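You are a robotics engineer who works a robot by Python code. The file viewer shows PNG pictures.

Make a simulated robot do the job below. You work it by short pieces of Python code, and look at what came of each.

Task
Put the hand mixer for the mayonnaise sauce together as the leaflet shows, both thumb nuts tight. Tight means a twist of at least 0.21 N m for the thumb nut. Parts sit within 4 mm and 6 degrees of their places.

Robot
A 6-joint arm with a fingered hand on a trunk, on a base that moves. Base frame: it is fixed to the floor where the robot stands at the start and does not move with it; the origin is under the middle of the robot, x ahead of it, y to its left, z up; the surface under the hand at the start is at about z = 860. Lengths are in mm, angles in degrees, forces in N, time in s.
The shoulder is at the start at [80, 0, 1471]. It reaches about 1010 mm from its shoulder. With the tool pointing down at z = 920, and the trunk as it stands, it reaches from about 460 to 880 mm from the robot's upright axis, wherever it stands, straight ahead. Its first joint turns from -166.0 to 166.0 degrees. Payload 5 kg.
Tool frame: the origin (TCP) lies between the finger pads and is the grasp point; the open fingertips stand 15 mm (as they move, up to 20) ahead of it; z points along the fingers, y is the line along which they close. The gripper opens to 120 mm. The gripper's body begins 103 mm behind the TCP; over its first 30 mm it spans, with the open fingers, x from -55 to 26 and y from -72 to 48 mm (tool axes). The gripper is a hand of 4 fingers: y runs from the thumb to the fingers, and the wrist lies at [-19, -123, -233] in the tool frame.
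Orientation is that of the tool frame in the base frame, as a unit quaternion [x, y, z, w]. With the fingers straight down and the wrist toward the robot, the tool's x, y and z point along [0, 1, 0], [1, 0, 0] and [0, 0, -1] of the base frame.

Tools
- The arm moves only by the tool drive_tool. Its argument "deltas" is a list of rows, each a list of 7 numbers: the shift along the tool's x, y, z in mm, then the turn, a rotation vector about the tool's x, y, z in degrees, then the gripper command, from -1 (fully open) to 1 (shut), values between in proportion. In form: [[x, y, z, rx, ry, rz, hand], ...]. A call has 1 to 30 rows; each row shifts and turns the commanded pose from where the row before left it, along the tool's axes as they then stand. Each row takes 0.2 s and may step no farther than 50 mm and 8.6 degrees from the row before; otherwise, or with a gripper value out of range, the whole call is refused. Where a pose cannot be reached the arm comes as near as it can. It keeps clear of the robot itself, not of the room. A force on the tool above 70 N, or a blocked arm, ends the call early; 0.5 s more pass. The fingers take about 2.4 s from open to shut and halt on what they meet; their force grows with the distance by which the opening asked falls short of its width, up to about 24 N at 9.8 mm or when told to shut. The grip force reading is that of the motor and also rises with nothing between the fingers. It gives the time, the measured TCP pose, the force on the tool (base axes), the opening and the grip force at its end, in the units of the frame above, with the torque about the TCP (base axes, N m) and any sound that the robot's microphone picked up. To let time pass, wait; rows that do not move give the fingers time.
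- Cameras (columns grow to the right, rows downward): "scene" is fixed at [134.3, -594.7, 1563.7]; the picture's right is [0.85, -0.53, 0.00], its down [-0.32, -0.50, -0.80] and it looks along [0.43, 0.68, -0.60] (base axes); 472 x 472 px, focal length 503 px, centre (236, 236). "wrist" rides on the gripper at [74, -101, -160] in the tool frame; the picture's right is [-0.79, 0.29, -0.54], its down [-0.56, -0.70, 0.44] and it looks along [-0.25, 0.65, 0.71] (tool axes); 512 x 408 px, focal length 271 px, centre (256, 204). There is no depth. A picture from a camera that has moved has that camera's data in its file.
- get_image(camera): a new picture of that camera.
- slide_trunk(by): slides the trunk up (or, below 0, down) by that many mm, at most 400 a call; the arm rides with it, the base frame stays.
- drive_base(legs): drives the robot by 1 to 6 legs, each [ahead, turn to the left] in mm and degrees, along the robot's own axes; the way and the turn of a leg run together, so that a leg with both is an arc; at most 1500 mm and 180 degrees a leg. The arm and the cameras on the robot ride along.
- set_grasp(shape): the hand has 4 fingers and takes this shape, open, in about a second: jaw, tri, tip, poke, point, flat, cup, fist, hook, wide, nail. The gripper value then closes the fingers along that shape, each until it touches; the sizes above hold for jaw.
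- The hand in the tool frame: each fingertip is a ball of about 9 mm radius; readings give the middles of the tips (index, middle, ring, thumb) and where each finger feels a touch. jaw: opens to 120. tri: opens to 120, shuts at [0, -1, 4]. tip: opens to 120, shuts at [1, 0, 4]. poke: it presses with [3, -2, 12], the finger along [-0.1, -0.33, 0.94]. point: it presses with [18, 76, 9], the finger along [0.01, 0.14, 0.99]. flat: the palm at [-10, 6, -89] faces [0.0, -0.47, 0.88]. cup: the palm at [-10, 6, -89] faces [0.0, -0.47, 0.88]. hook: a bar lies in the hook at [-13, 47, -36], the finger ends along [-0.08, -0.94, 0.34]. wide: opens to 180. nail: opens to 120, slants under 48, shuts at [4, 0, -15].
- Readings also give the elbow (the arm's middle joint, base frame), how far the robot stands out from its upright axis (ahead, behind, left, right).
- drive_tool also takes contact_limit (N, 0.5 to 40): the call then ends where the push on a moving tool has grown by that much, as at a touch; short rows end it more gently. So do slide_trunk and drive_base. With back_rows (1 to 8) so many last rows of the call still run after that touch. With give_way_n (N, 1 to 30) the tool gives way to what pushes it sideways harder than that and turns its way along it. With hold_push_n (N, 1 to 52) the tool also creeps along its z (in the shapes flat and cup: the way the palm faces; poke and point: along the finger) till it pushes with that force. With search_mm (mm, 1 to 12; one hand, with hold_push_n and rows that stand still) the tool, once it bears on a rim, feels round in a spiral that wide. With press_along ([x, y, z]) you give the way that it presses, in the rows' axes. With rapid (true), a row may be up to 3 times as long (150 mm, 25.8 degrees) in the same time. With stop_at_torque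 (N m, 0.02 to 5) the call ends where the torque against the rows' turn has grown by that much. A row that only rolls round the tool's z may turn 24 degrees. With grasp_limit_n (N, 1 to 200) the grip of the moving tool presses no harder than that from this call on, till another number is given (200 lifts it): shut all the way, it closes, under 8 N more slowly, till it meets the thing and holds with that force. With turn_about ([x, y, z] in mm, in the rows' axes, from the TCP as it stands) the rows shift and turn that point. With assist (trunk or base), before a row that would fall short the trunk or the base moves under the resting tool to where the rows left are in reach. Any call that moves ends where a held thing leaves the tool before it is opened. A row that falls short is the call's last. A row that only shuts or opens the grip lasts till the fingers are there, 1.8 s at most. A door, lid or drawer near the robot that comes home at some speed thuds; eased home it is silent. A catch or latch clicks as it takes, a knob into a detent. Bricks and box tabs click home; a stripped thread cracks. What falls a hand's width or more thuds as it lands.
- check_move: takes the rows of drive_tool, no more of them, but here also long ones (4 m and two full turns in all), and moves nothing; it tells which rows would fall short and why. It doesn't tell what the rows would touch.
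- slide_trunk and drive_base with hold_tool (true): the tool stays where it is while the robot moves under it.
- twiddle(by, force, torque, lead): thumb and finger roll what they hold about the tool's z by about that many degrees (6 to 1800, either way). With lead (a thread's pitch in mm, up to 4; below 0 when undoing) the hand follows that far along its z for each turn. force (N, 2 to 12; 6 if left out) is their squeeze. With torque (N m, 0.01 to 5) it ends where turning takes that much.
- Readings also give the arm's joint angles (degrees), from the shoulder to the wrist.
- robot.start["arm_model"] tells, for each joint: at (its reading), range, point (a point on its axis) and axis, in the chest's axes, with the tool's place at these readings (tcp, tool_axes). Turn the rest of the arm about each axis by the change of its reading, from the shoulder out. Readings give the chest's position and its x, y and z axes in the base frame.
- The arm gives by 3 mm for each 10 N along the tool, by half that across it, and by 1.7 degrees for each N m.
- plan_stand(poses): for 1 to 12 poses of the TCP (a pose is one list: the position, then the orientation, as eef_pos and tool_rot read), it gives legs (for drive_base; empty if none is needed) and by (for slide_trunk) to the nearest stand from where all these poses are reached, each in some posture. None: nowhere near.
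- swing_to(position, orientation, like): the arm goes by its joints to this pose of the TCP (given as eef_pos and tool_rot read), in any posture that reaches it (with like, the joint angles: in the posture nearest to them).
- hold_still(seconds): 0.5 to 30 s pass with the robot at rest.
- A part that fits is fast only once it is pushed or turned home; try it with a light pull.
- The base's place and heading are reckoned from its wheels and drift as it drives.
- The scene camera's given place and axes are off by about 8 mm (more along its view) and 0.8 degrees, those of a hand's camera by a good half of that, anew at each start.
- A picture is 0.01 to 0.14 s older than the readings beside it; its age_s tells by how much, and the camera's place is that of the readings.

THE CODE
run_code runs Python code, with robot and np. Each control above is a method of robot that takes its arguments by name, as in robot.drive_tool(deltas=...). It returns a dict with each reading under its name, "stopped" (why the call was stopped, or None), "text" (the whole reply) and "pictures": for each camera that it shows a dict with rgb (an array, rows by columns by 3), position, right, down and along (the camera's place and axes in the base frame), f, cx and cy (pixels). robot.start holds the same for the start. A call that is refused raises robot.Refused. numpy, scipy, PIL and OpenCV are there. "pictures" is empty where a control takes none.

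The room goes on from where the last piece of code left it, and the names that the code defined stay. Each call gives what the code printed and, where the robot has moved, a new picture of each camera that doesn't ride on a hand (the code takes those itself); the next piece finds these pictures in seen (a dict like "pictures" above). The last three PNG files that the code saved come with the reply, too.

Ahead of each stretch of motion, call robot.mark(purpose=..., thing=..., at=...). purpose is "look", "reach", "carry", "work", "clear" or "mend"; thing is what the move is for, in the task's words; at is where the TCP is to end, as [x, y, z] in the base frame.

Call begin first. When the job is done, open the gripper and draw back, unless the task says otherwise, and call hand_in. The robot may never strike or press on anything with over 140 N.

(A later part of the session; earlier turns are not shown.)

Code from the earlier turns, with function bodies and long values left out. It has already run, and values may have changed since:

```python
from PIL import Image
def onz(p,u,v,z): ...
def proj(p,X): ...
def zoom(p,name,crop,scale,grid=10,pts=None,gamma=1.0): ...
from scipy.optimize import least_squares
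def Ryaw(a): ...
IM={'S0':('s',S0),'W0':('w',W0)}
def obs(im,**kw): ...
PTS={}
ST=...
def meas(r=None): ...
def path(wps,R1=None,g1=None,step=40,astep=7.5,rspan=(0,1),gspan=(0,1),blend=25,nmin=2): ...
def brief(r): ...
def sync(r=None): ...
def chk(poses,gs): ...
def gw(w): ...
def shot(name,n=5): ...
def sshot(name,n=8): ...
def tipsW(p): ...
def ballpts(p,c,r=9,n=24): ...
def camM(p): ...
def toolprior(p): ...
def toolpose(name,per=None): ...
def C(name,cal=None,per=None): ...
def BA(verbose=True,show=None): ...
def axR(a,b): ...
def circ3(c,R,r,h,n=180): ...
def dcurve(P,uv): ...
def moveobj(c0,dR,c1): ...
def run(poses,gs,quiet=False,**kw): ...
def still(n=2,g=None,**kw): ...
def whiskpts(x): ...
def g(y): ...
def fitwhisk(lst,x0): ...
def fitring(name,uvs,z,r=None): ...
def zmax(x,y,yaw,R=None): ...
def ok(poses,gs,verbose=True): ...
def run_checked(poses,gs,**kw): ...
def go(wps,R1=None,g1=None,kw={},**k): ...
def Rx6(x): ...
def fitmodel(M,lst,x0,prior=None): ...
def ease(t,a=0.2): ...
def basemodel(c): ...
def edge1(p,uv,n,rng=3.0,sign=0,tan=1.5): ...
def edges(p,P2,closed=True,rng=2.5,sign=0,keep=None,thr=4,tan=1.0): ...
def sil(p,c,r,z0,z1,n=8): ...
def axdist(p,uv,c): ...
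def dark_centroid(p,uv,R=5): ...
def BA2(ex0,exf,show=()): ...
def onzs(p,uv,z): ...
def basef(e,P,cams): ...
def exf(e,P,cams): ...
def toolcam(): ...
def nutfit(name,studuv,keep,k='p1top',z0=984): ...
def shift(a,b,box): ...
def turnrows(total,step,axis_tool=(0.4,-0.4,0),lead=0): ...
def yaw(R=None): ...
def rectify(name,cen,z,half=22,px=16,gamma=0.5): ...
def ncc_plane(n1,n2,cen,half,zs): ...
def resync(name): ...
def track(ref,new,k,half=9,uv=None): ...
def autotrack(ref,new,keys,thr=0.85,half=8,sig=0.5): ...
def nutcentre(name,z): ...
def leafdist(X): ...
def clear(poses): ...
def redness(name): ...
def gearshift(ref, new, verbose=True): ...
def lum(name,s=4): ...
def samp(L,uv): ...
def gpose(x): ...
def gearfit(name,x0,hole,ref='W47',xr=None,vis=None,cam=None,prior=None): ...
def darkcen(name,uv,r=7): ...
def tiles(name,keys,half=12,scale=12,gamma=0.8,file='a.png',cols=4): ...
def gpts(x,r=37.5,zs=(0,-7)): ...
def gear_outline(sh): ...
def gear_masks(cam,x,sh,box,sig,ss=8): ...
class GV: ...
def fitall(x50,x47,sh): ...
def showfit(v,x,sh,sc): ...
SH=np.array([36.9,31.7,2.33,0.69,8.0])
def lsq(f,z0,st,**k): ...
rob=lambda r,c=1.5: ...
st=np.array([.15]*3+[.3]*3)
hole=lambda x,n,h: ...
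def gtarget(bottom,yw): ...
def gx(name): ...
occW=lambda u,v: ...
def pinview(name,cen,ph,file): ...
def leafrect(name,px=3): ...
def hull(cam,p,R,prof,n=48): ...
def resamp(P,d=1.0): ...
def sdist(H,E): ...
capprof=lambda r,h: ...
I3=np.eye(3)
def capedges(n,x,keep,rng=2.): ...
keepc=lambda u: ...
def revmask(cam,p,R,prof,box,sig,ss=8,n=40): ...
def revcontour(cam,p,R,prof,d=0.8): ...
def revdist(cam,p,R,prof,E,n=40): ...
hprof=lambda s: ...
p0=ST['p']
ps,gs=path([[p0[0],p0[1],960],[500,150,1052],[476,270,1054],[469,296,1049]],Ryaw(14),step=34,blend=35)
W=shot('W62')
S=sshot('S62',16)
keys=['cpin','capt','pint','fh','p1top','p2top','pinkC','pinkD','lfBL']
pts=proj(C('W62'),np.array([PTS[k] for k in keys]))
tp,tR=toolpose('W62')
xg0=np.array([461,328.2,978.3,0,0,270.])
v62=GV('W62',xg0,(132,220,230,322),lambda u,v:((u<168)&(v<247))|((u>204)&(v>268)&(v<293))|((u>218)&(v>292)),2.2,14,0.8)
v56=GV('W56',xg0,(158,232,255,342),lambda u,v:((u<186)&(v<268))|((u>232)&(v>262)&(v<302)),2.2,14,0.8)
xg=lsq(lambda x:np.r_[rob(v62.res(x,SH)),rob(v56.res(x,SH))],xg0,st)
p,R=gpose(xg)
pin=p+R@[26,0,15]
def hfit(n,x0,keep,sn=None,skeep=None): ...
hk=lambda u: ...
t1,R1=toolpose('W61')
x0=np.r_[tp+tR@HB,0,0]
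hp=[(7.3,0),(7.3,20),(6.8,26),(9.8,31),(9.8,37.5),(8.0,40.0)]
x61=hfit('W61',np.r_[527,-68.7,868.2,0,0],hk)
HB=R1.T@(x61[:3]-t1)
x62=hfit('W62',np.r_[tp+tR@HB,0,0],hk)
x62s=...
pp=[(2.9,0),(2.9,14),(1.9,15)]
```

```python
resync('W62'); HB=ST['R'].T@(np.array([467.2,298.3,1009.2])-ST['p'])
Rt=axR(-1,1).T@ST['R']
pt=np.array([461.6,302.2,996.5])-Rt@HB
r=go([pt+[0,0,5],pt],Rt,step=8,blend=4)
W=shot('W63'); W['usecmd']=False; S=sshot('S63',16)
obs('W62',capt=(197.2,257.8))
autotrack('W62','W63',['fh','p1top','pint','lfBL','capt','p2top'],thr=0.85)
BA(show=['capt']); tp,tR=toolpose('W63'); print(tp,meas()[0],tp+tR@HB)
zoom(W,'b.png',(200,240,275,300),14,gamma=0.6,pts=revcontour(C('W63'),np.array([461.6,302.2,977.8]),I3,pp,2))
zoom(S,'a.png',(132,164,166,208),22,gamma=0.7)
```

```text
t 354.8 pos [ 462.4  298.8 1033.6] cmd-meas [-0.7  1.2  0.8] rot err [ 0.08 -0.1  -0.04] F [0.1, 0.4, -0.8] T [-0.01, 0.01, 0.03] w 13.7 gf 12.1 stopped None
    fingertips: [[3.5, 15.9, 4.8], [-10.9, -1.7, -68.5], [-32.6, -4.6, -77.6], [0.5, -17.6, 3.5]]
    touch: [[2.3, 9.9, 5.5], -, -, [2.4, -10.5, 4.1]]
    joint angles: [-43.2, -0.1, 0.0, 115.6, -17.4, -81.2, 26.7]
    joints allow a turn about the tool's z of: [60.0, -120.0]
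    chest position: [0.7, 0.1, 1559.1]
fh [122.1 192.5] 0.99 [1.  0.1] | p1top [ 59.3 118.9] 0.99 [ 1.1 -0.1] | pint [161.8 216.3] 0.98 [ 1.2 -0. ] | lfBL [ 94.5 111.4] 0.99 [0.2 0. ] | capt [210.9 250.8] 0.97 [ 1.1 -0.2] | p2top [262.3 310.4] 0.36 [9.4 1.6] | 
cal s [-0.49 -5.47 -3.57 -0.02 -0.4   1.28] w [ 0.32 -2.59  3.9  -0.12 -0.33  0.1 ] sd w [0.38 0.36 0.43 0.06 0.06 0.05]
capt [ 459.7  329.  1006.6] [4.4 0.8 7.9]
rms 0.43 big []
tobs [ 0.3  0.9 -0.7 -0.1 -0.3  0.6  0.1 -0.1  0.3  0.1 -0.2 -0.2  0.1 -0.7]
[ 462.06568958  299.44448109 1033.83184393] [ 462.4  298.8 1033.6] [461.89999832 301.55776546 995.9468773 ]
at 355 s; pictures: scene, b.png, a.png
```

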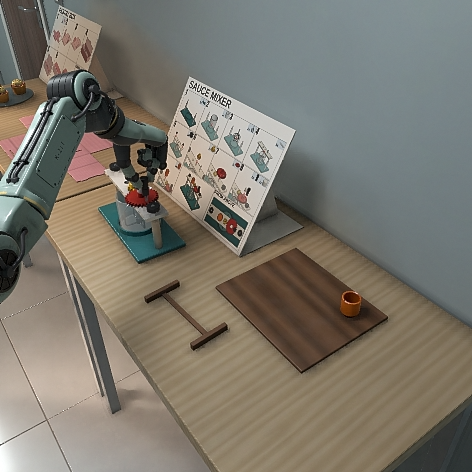

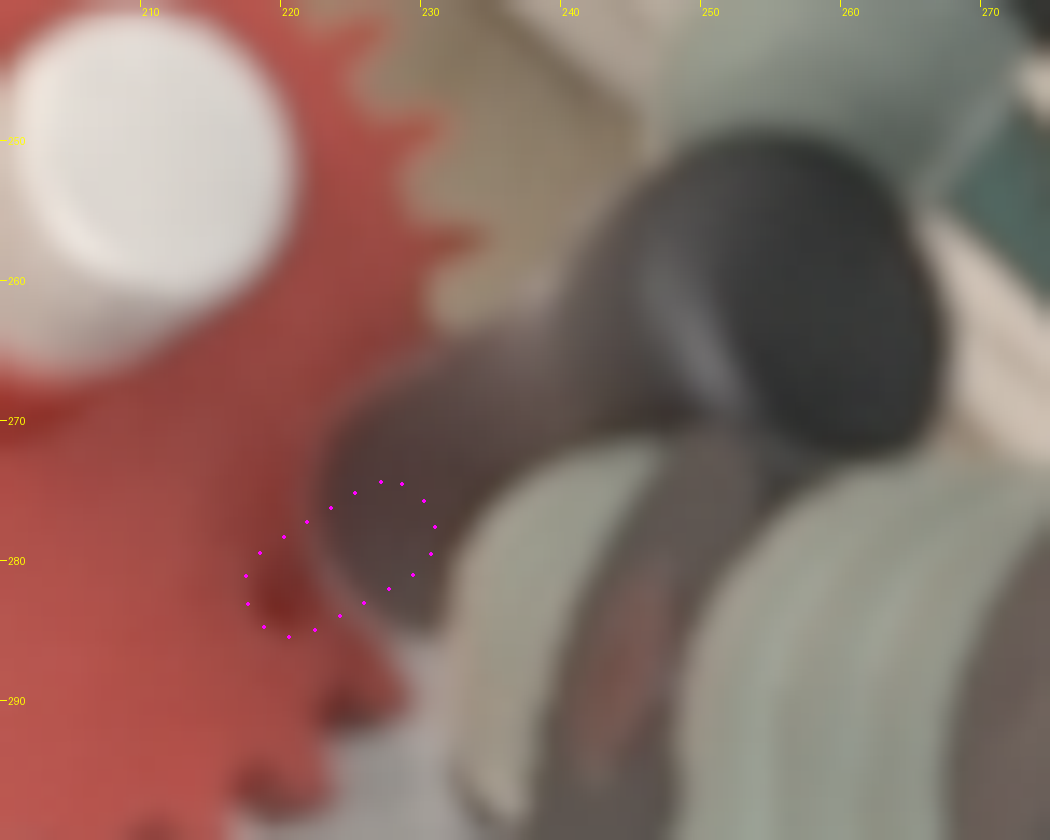

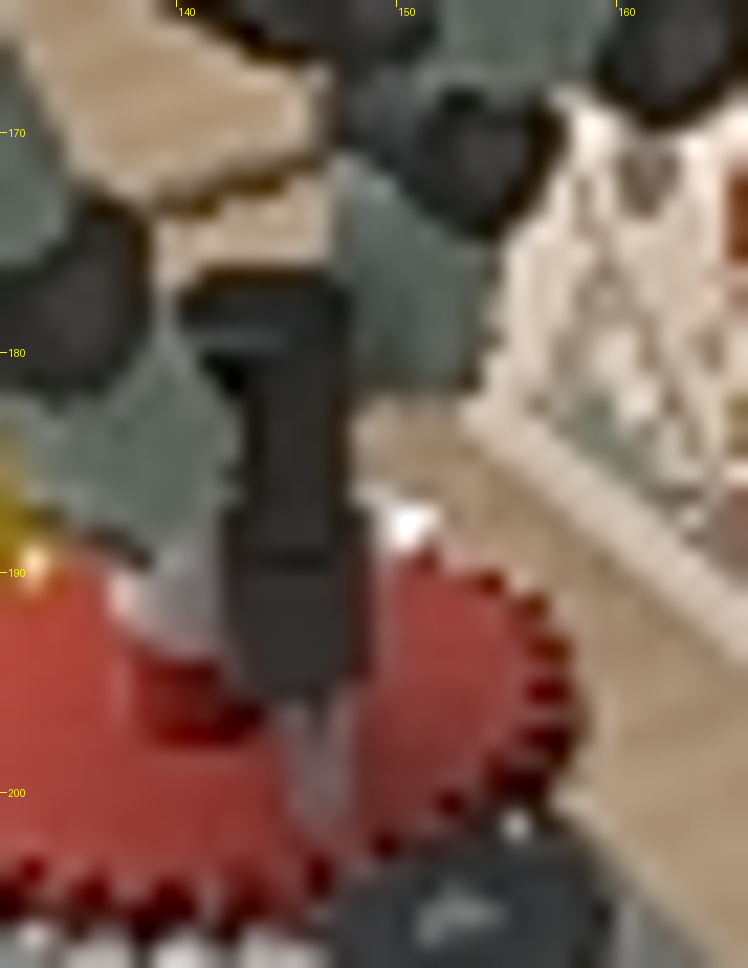

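```python
resync('W63')
pt=ST['p']+[0.3,0.45,-19.5]
r=go([pt+[0,0,18],pt],step=1.8,blend=1,kw=dict(contact_limit=3))
W=shot('W64'); W['usecmd']=False; S=sshot('S64',16)
autotrack('W63','W64',['fh','p1top','pint','lfBL','capt'],thr=0.85)
BA(show=['capt']); tp,tR=toolpose('W64'); print(tp,meas()[0],tp+tR@HB)
zoom(W,'b.png',(190,225,280,305),11,gamma=0.6)
zoom(S,'a.png',(126,168,166,212),22,gamma=0.7)
```

```text
t 357.9 pos [ 463.4  300.3 1016.1] cmd-meas [-1.  -0.4 -1.8] rot err [-0.05  0.12  0.1 ] F [0.2, 0.1, 2.6] T [0.0, 0.02, 0.01] w 13.7 gf 12.1 stopped None
    fingertips: [[3.5, 15.9, 4.8], [-10.9, -1.7, -68.5], [-32.6, -4.6, -77.6], [0.7, -17.9, 2.8]]
    touch: [[2.1, 9.4, 5.0], -, -, [1.7, -9.6, 3.8]]
    joint angles: [-43.2, -0.8, 0.0, 113.2, -17.6, -78.2, 27.7]
    joints allow a turn about the tool's z of: [70.0, -120.0]
    chest position: [0.3, 0.0, 1559.2]
fh [126.4 182.7] 0.99 [ 1.3 -0.1] | p1top [ 60.1 103.8] 0.98 [1.7 0.1] | pint [168.7 207.5] 0.99 [ 1.2 -0.2] | lfBL [ 96.6 102.3] 0.92 [ 1.6 -0.5] | capt [221.4 243.8] 0.98 [ 1.  -0.2] | 
cal s [-0.5  -5.44 -3.54 -0.02 -0.4   1.28] w [ 0.32 -2.59  3.88 -0.12 -0.33  0.1 ] sd w [0.38 0.36 0.43 0.06 0.06 0.05]
capt [ 459.9  329.  1006.2] [2.6 0.5 4.4]
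rms 0.43 big []
tobs [ 0.3  0.9 -0.7 -0.1 -0.3  0.6  0.1 -0.1  0.3  0.2 -0.2 -0.2  0.1 -0.7]
[ 462.64962234  300.2760191  1016.01389619] [ 463.4  300.3 1016.1] [462.53238242 302.38681148 978.12860971]
at 358 s; pictures: scene, b.png, a.png
```

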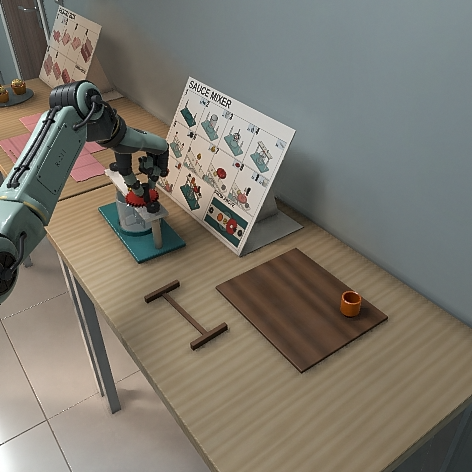

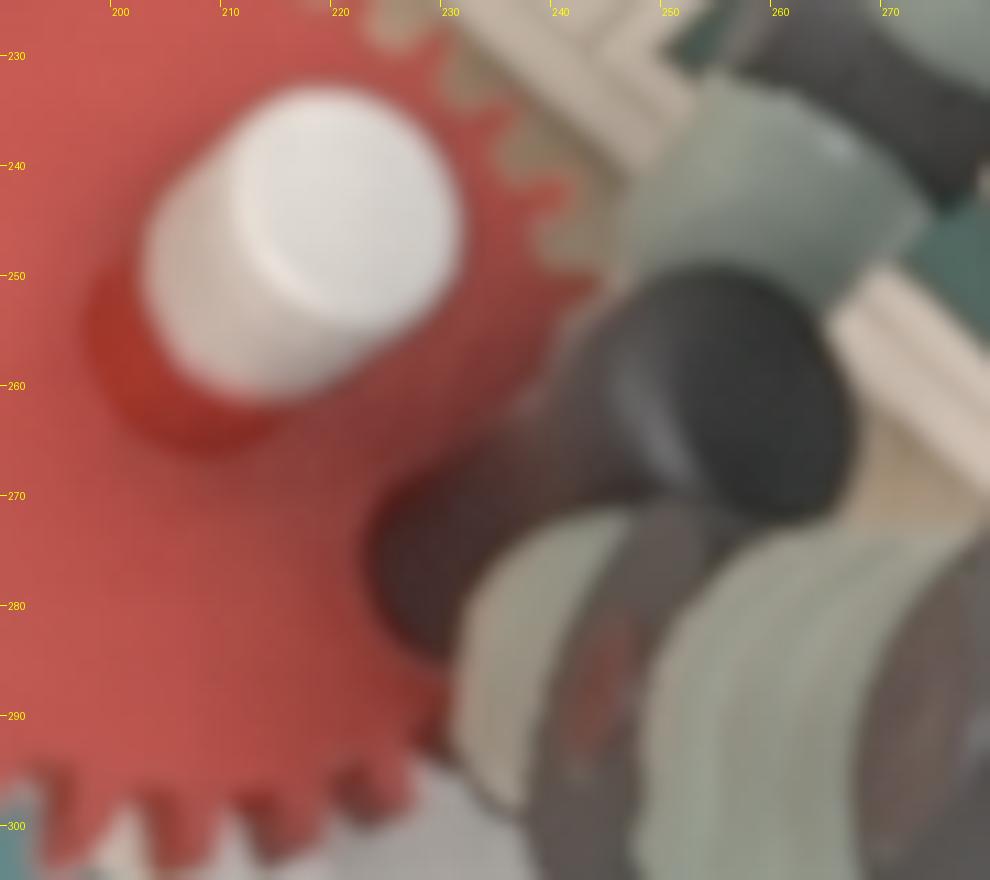

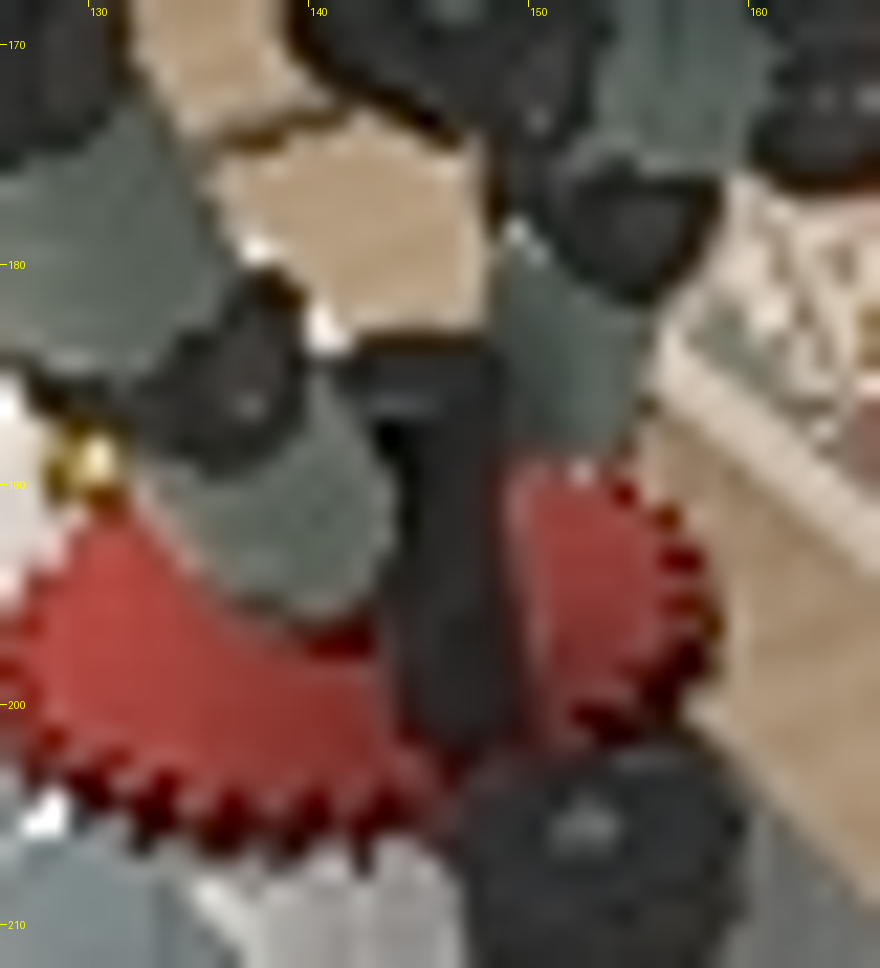

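```python
robot.mark(purpose='work',thing='crank handle pressed home',at=ST['p'].round(1).tolist())
z0=meas()[0][2]
r=still(8,hold_push_n=13,grasp_limit_n=18); print('sank',z0-meas()[0][2])
W=shot('W65'); W['usecmd']=False; S=sshot('S65',16)
zoom(W,'b.png',(190,225,280,305),11,gamma=0.6)
zoom(S,'a.png',(126,168,166,212),22,gamma=0.7)
```

```text
t 359.7 pos [ 463.4  301.  1014.1] cmd-meas [-1.  -1.1  0.2] rot err [-0.23  0.26  0.01] F [-1.1, -1.6, 12.8] T [0.0, 0.09, 0.04] w 14.5 gf 18.3 stopped None
    mean force: [-0.67, -0.77, 11.04]
    fingertips: [[1.7, 16.3, 4.7], [-10.9, -1.7, -68.5], [-32.6, -4.6, -77.6], [0.7, -17.9, 2.8]]
    touch: [[1.0, 10.4, 3.2], -, -, [0.5, -10.8, 3.3]]
    joint angles: [-43.2, -0.7, 0.0, 112.8, -17.5, -77.8, 27.7]
    joints allow a turn about the tool's z of: [70.0, -120.0]
    chest position: [-2.4, -1.4, 1559.9]
    heard: snap
sank 2.0
at 360 s; pictures: scene, b.png, a.png
```

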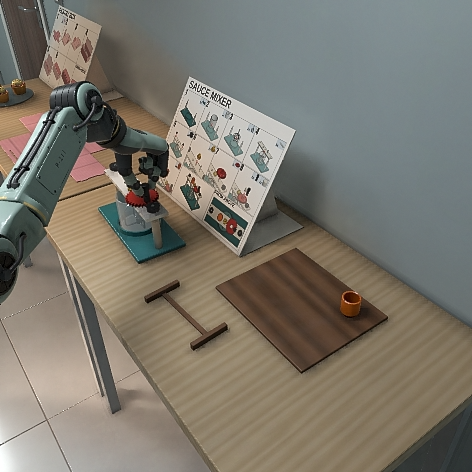

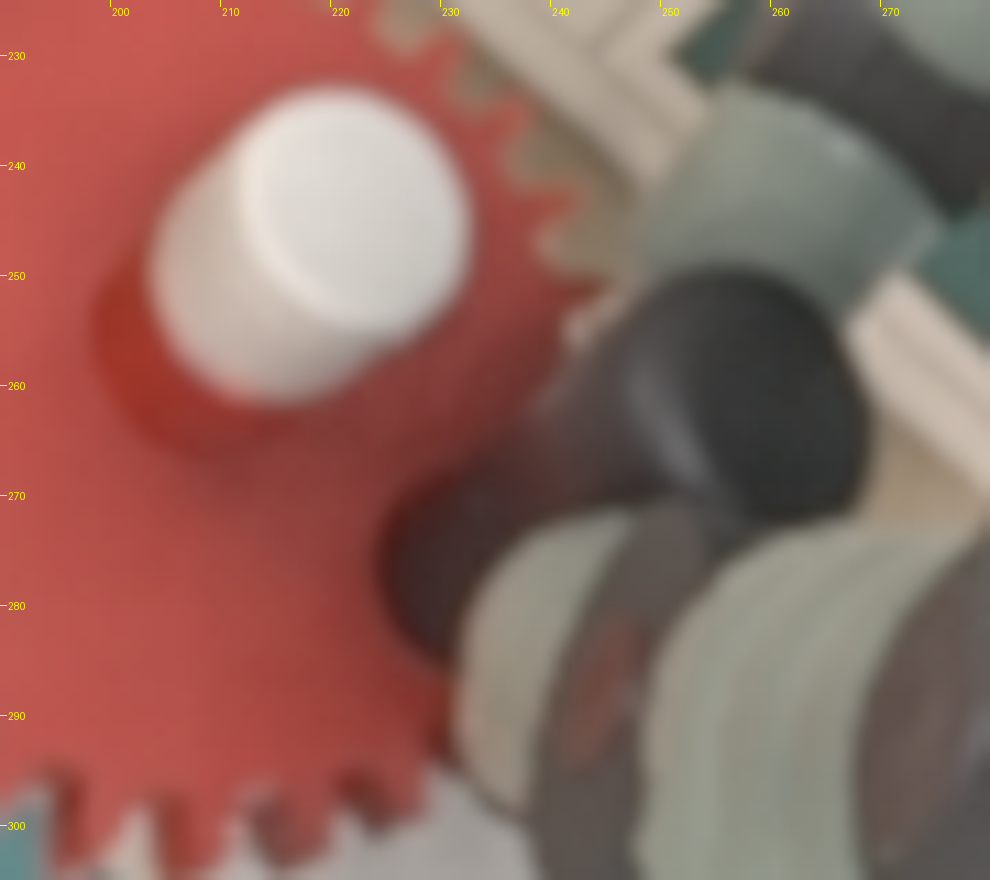

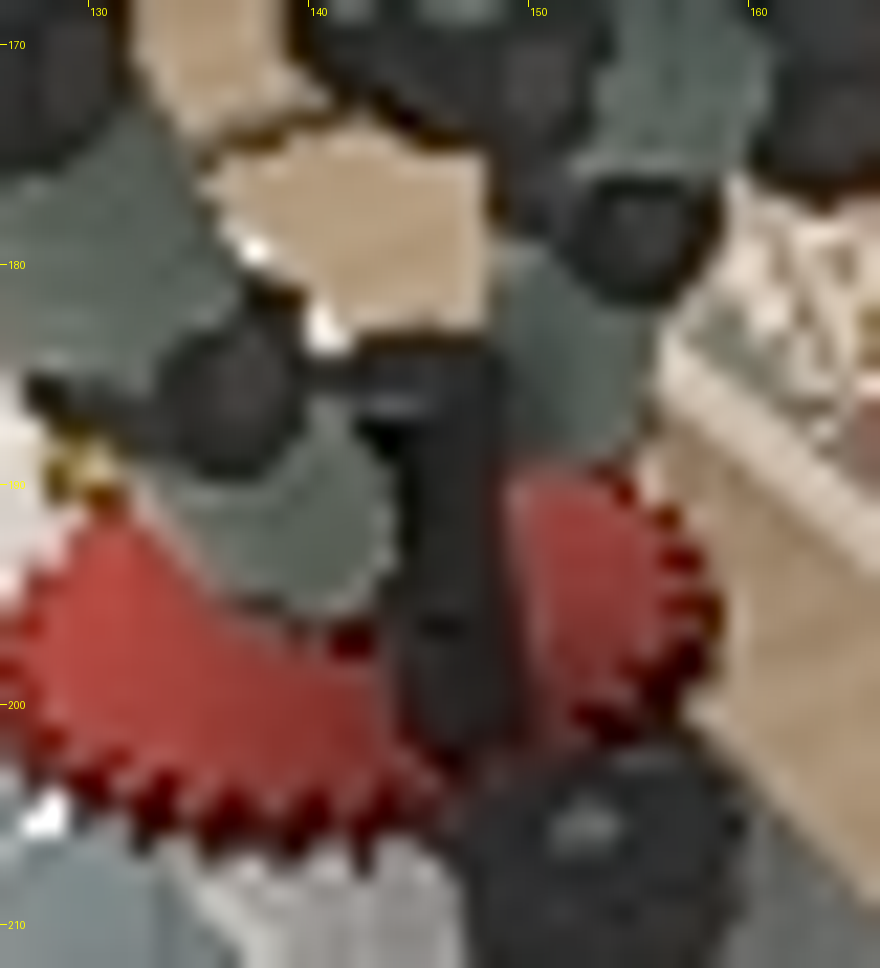

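```python
for n,f in (('W56','a.png'),('W50','b.png'),('W14','c.png')):
    Image.fromarray(leafrect(n,4)).save(f)
```

```text
at 360 s; pictures: a.png, b.png, c.png
```

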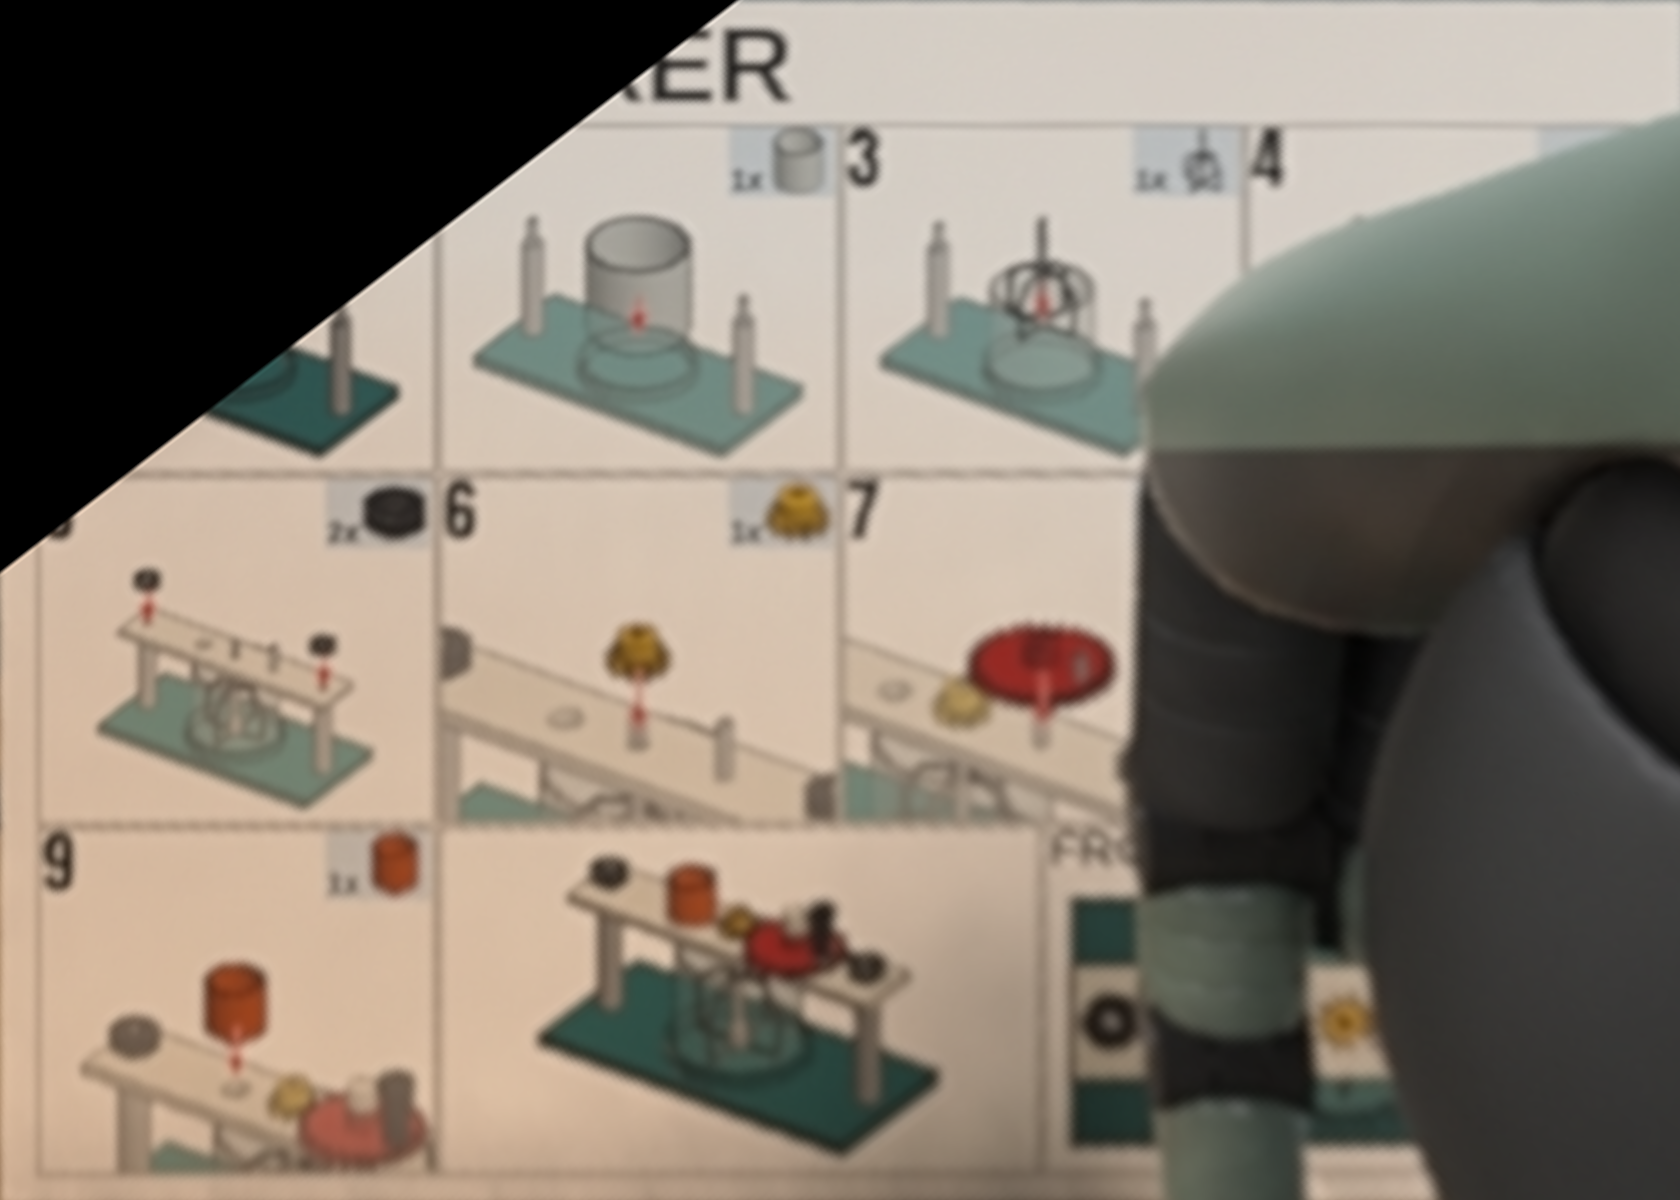

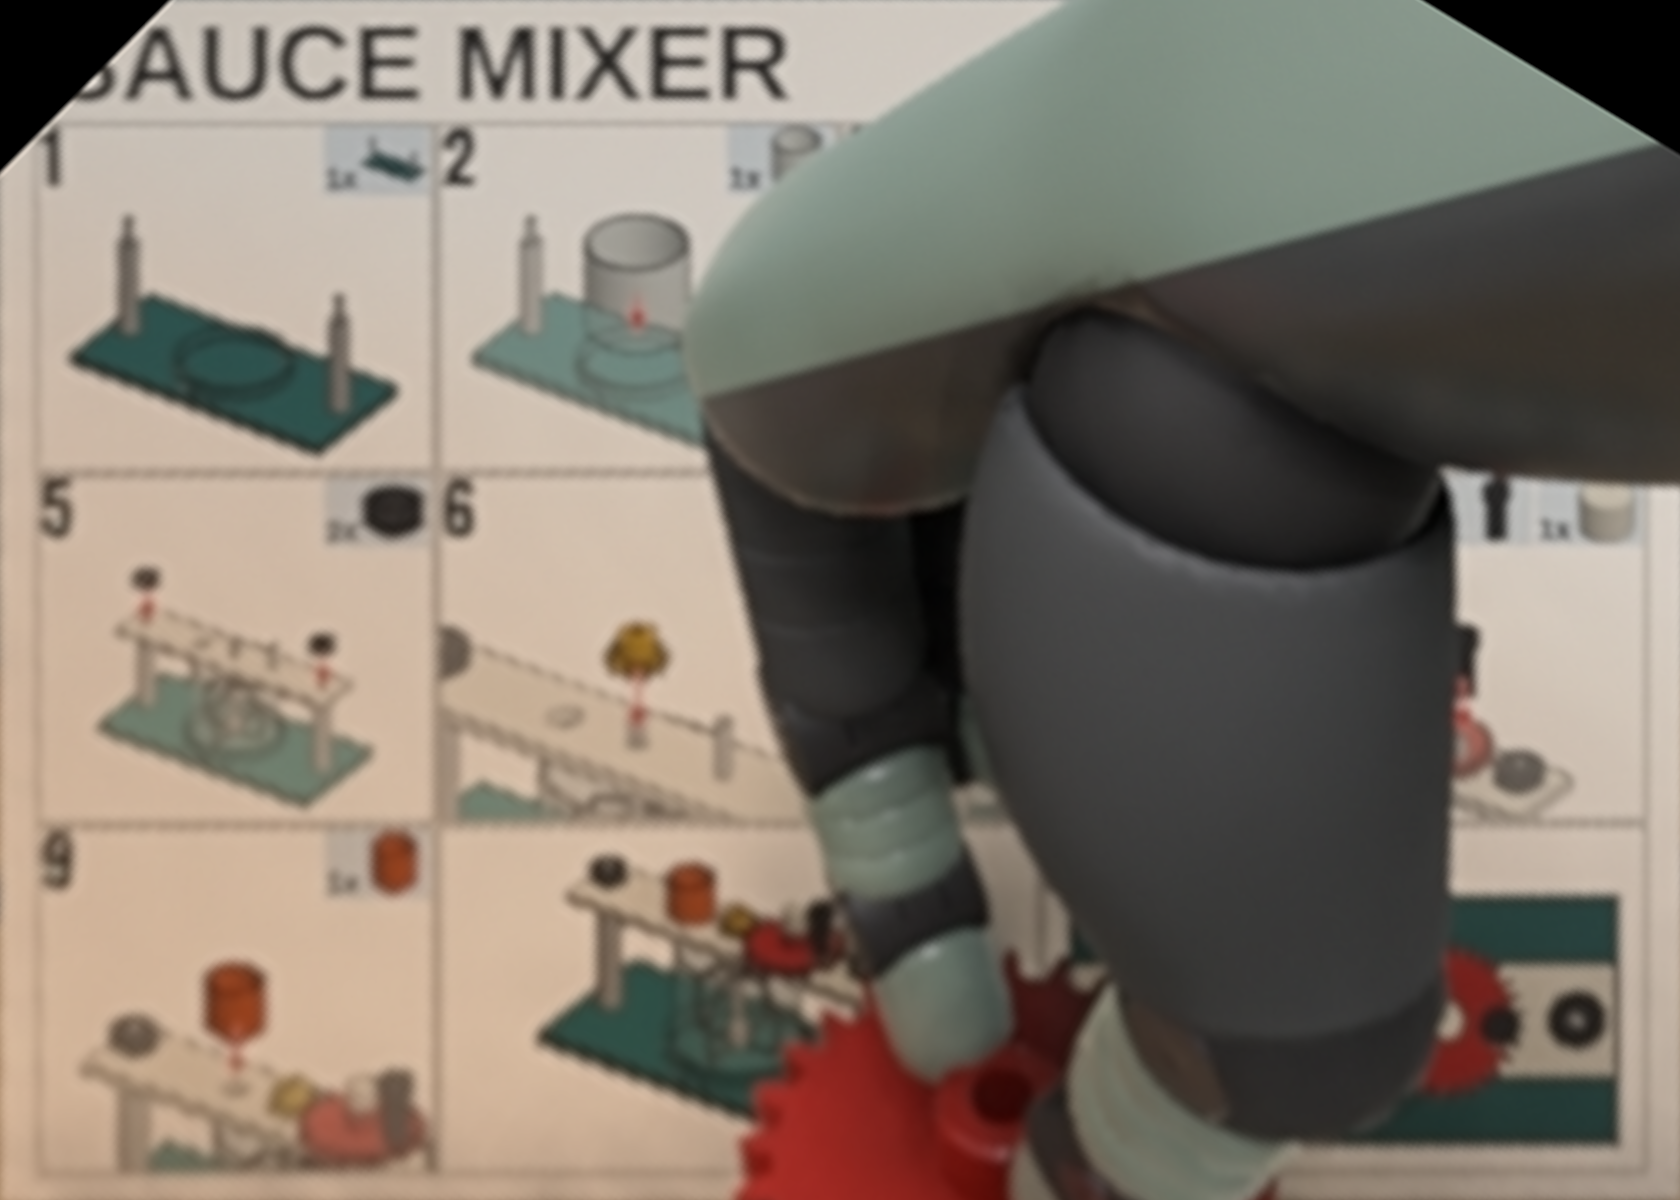

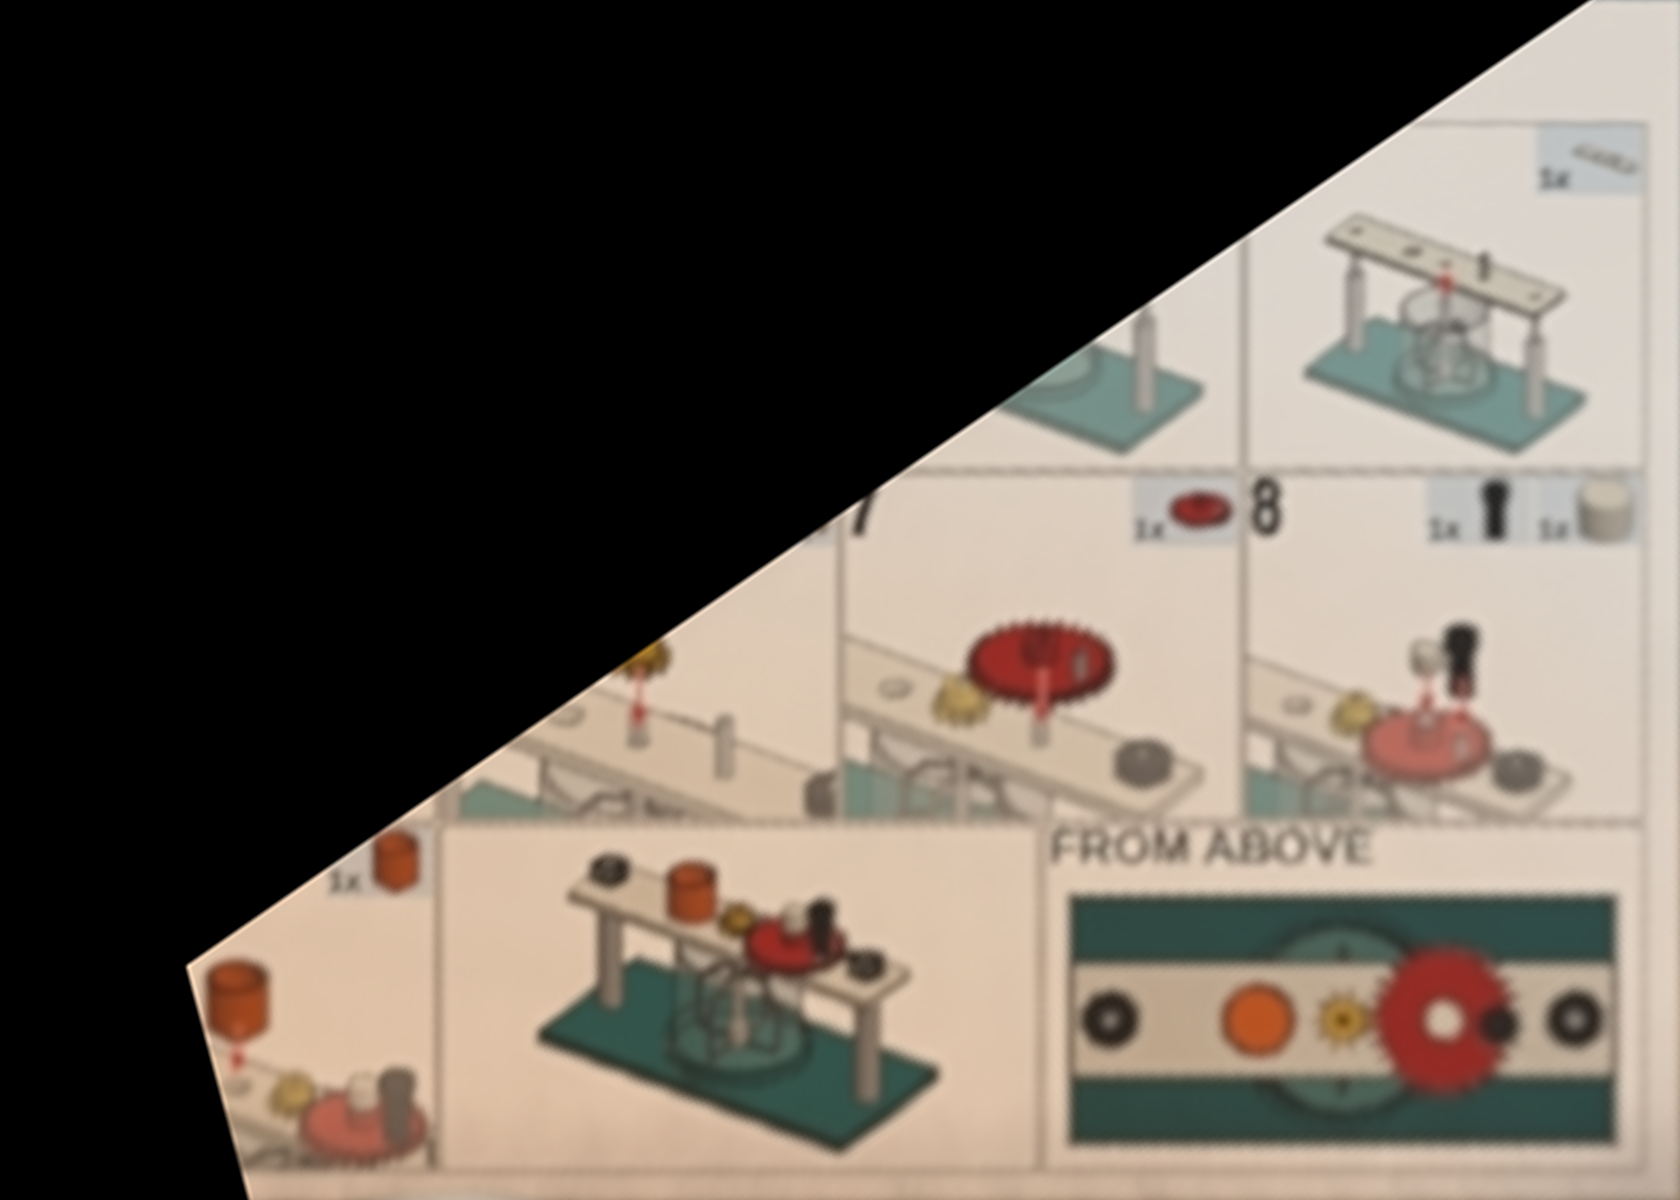

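```python
robot.mark(purpose='clear',thing='crank handle',at=[463,301,1044])
sync(); p0=ST['p'].copy()
r=run([(p0+[0,0,2.5],ST['R'])],[ST['g']]); r=still(1,gw(33)); sync(r); print(r['fingertips'])
Rp=Ryaw(14); tg=np.r_[461.8,376.3,0]-Rp@np.array([1.3,25.4,0]); tg[2]=1011
robot.mark(purpose='reach',thing='pinion, to press it home',at=[float(tg[0]),float(tg[1]),1004.5])
r=go([[ST['p'][0],ST['p'][1],1046],[tg[0],tg[1],1040],tg],Rp,step=22,blend=18,rspan=(0.3,0.8))
W=shot('W66'); W['usecmd']=False; S=sshot('S66',16)
autotrack('W56','W66',['fh','p1top','lfBL'],thr=0.8); autotrack('W53','W66',['pinkC','pinkD'],thr=0.8)
BA(show=['capt']); tp,tR=toolpose('W66'); print(tp,meas()[0],tp+tR@np.array(r['fingertips'][0]))
zoom(W,'w.png',(0,0,512,408),2,grid=50,gamma=0.8)
zoom(W,'b.png',(205,195,305,295),10,gamma=0.7)
zoom(S,'a.png',(100,140,180,220),12,gamma=0.7)
```

```text
t 360.3 pos [ 463.3  300.9 1014.5] cmd-meas [0.1 0.1 2.1] rot err [0. 0. 0.] F [0.5, 0.1, 7.6] T [-0.02, 0.05, 0.01] w 14.6 gf 18.1 stopped None
    fingertips: [[1.7, 16.3, 4.7], [-10.9, -1.7, -68.5], [-32.6, -4.6, -77.6], [0.7, -17.4, 2.8]]
    touch: [[1.8, 10.3, 3.6], -, -, [0.7, -11.4, 4.4]]
    joint angles: [-43.2, -0.7, 0.0, 112.9, -17.5, -77.9, 27.7]
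    joints allow a turn about the tool's z of: [70.0, -120.0]
    chest position: [-2.0, -1.1, 1559.8]
t 362.8 pos [ 463.4  300.8 1016.5] cmd-meas [0.  0.2 0.1] rot err [ 0.18 -0.14  0.09] F [0.4, -0.2, 0.1] T [0.0, 0.0, -0.03] w 34.8 gf 0.0 stopped None
    mean force: [-0.2, -0.14, 0.32]
    fingertips: [[1.4, 25.8, 4.9], [-10.6, -5.0, -59.1], [-33.1, -7.9, -65.6], [-0.2, -25.9, 2.9]]
    joint angles: [-43.3, -0.6, 0.0, 113.0, -17.6, -78.2, 27.7]
    joints allow a turn about the tool's z of: [70.0, -120.0]
    chest position: [0.7, 1.4, 1559.6]
[[1.4, 25.8, 4.9], [-10.6, -5.0, -59.1], [-33.1, -7.9, -65.6], [-0.2, -25.9, 2.9]]
t 364.9 pos [ 437.7  368.2 1006.6] cmd-meas [-0.2  0.7  4.4] rot err [0.37 0.29 0.19] F [-1.1, 0.0, 3.2] T [-0.01, -0.03, -0.04] w 34.8 gf 0.1 stopped None
    fingertips: [[1.4, 25.8, 4.9], [-10.9, -5.4, -56.3], [-33.1, -7.9, -65.6], [-0.2, -25.9, 2.9]]
    touch: [[3.3, 28.6, 15.4], -, -, -]
    joint angles: [-53.0, 4.5, 0.0, 105.9, -22.9, -80.8, 36.7]
    joints allow a turn about the tool's z of: [70.0, -140.0]
    chest position: [0.3, 1.2, 1559.7]
fh [210.8 217. ] 0.95 [1.2 0.1] | p1top [155.7 145.8] 0.93 [1.3 0.3] | lfBL [150.6 124.1] 0.94 [1.1 0.4] | 
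pinkC [25.2 70.9] 0.97 [1.3 0.6] | 
cal s [-0.5  -5.47 -3.53 -0.02 -0.4   1.29] w [ 0.33 -2.58  3.89 -0.12 -0.33  0.1 ] sd w [0.38 0.36 0.43 0.06 0.06 0.05]
capt [ 459.9  329.  1006.2] [2.6 0.5 4.4]
rms 0.43 big []
tobs [ 0.3  0.9 -0.7 -0.1 -0.3  0.6  0.1 -0.1  0.3  0.2 -0.2 -0.2  0.1 -0.7]
[ 437.07878933  368.38624113 1006.22658805] [ 437.7  368.2 1006.6] [ 461.8060056   375.93093727 1001.40452048]
at 365 s; pictures: scene, w.png, b.png, a.png
```

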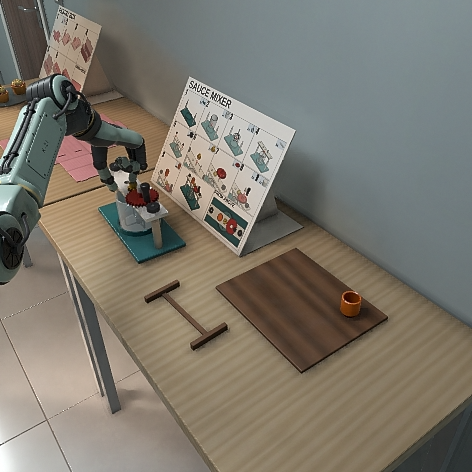

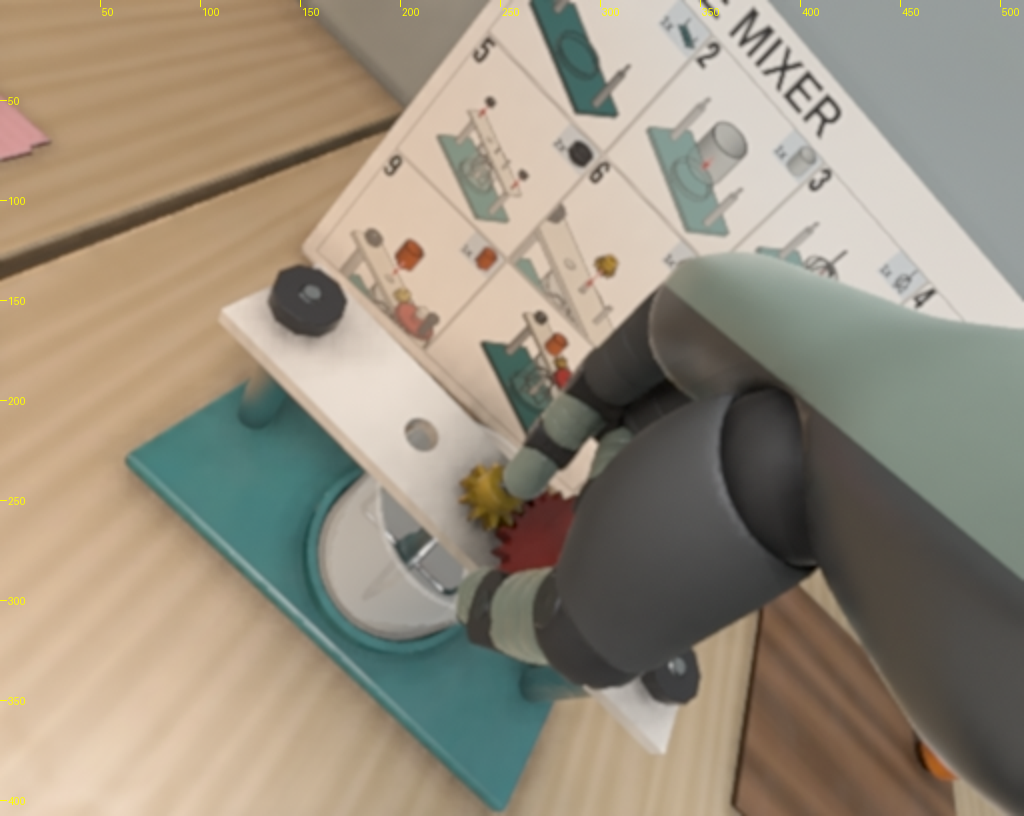

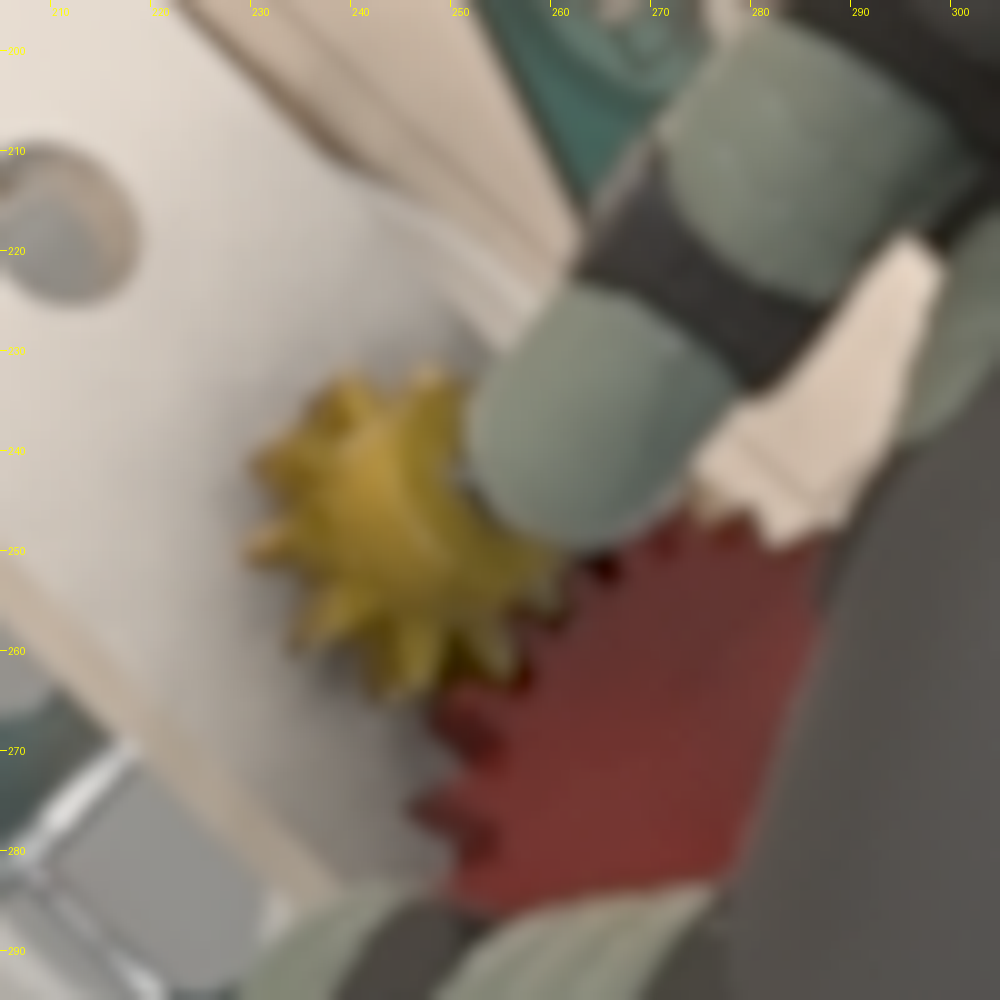

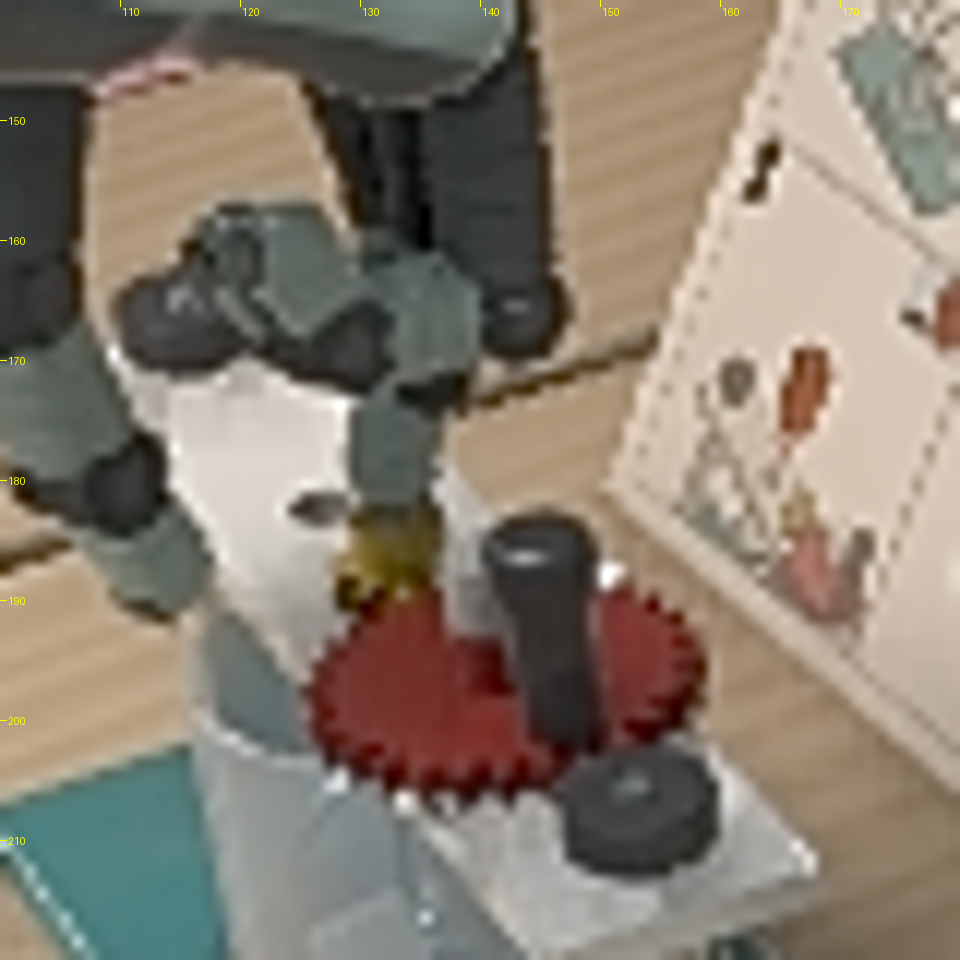

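```python
robot.mark(purpose='work',thing='pinion pressed home',at=meas()[0].round(1).tolist())
sync(); z0=meas()[0][2]
r=still(8,hold_push_n=20); print('sank',z0-meas()[0][2])
W=shot('W67'); W['usecmd']=False
zoom(W,'b.png',(205,195,305,295),10,gamma=0.7)
```

```text
t 366.6 pos [ 439.1  369.3 1002.2] cmd-meas [-1.4 -1.1  4.4] rot err [-0.89  1.28 -0.17] F [1.1, -2.6, 19.4] T [0.12, -0.49, -0.04] w 33.6 gf 0.0 stopped None
    mean force: [0.94, -0.18, 14.99]
    fingertips: [[0.9, 24.1, 3.7], [-10.9, -4.4, -56.3], [-33.1, -7.9, -65.6], [-0.2, -25.9, 2.9]]
    touch: [[1.0, 25.4, 12.6], -, -, -]
    joint angles: [-53.2, 4.0, 0.0, 105.2, -23.8, -78.6, 37.7]
    joints allow a turn about the tool's z of: [70.0, -150.0]
    chest position: [-1.7, -2.5, 1560.8]
sank 4.399999999999977
at 367 s; pictures: scene, b.png
```

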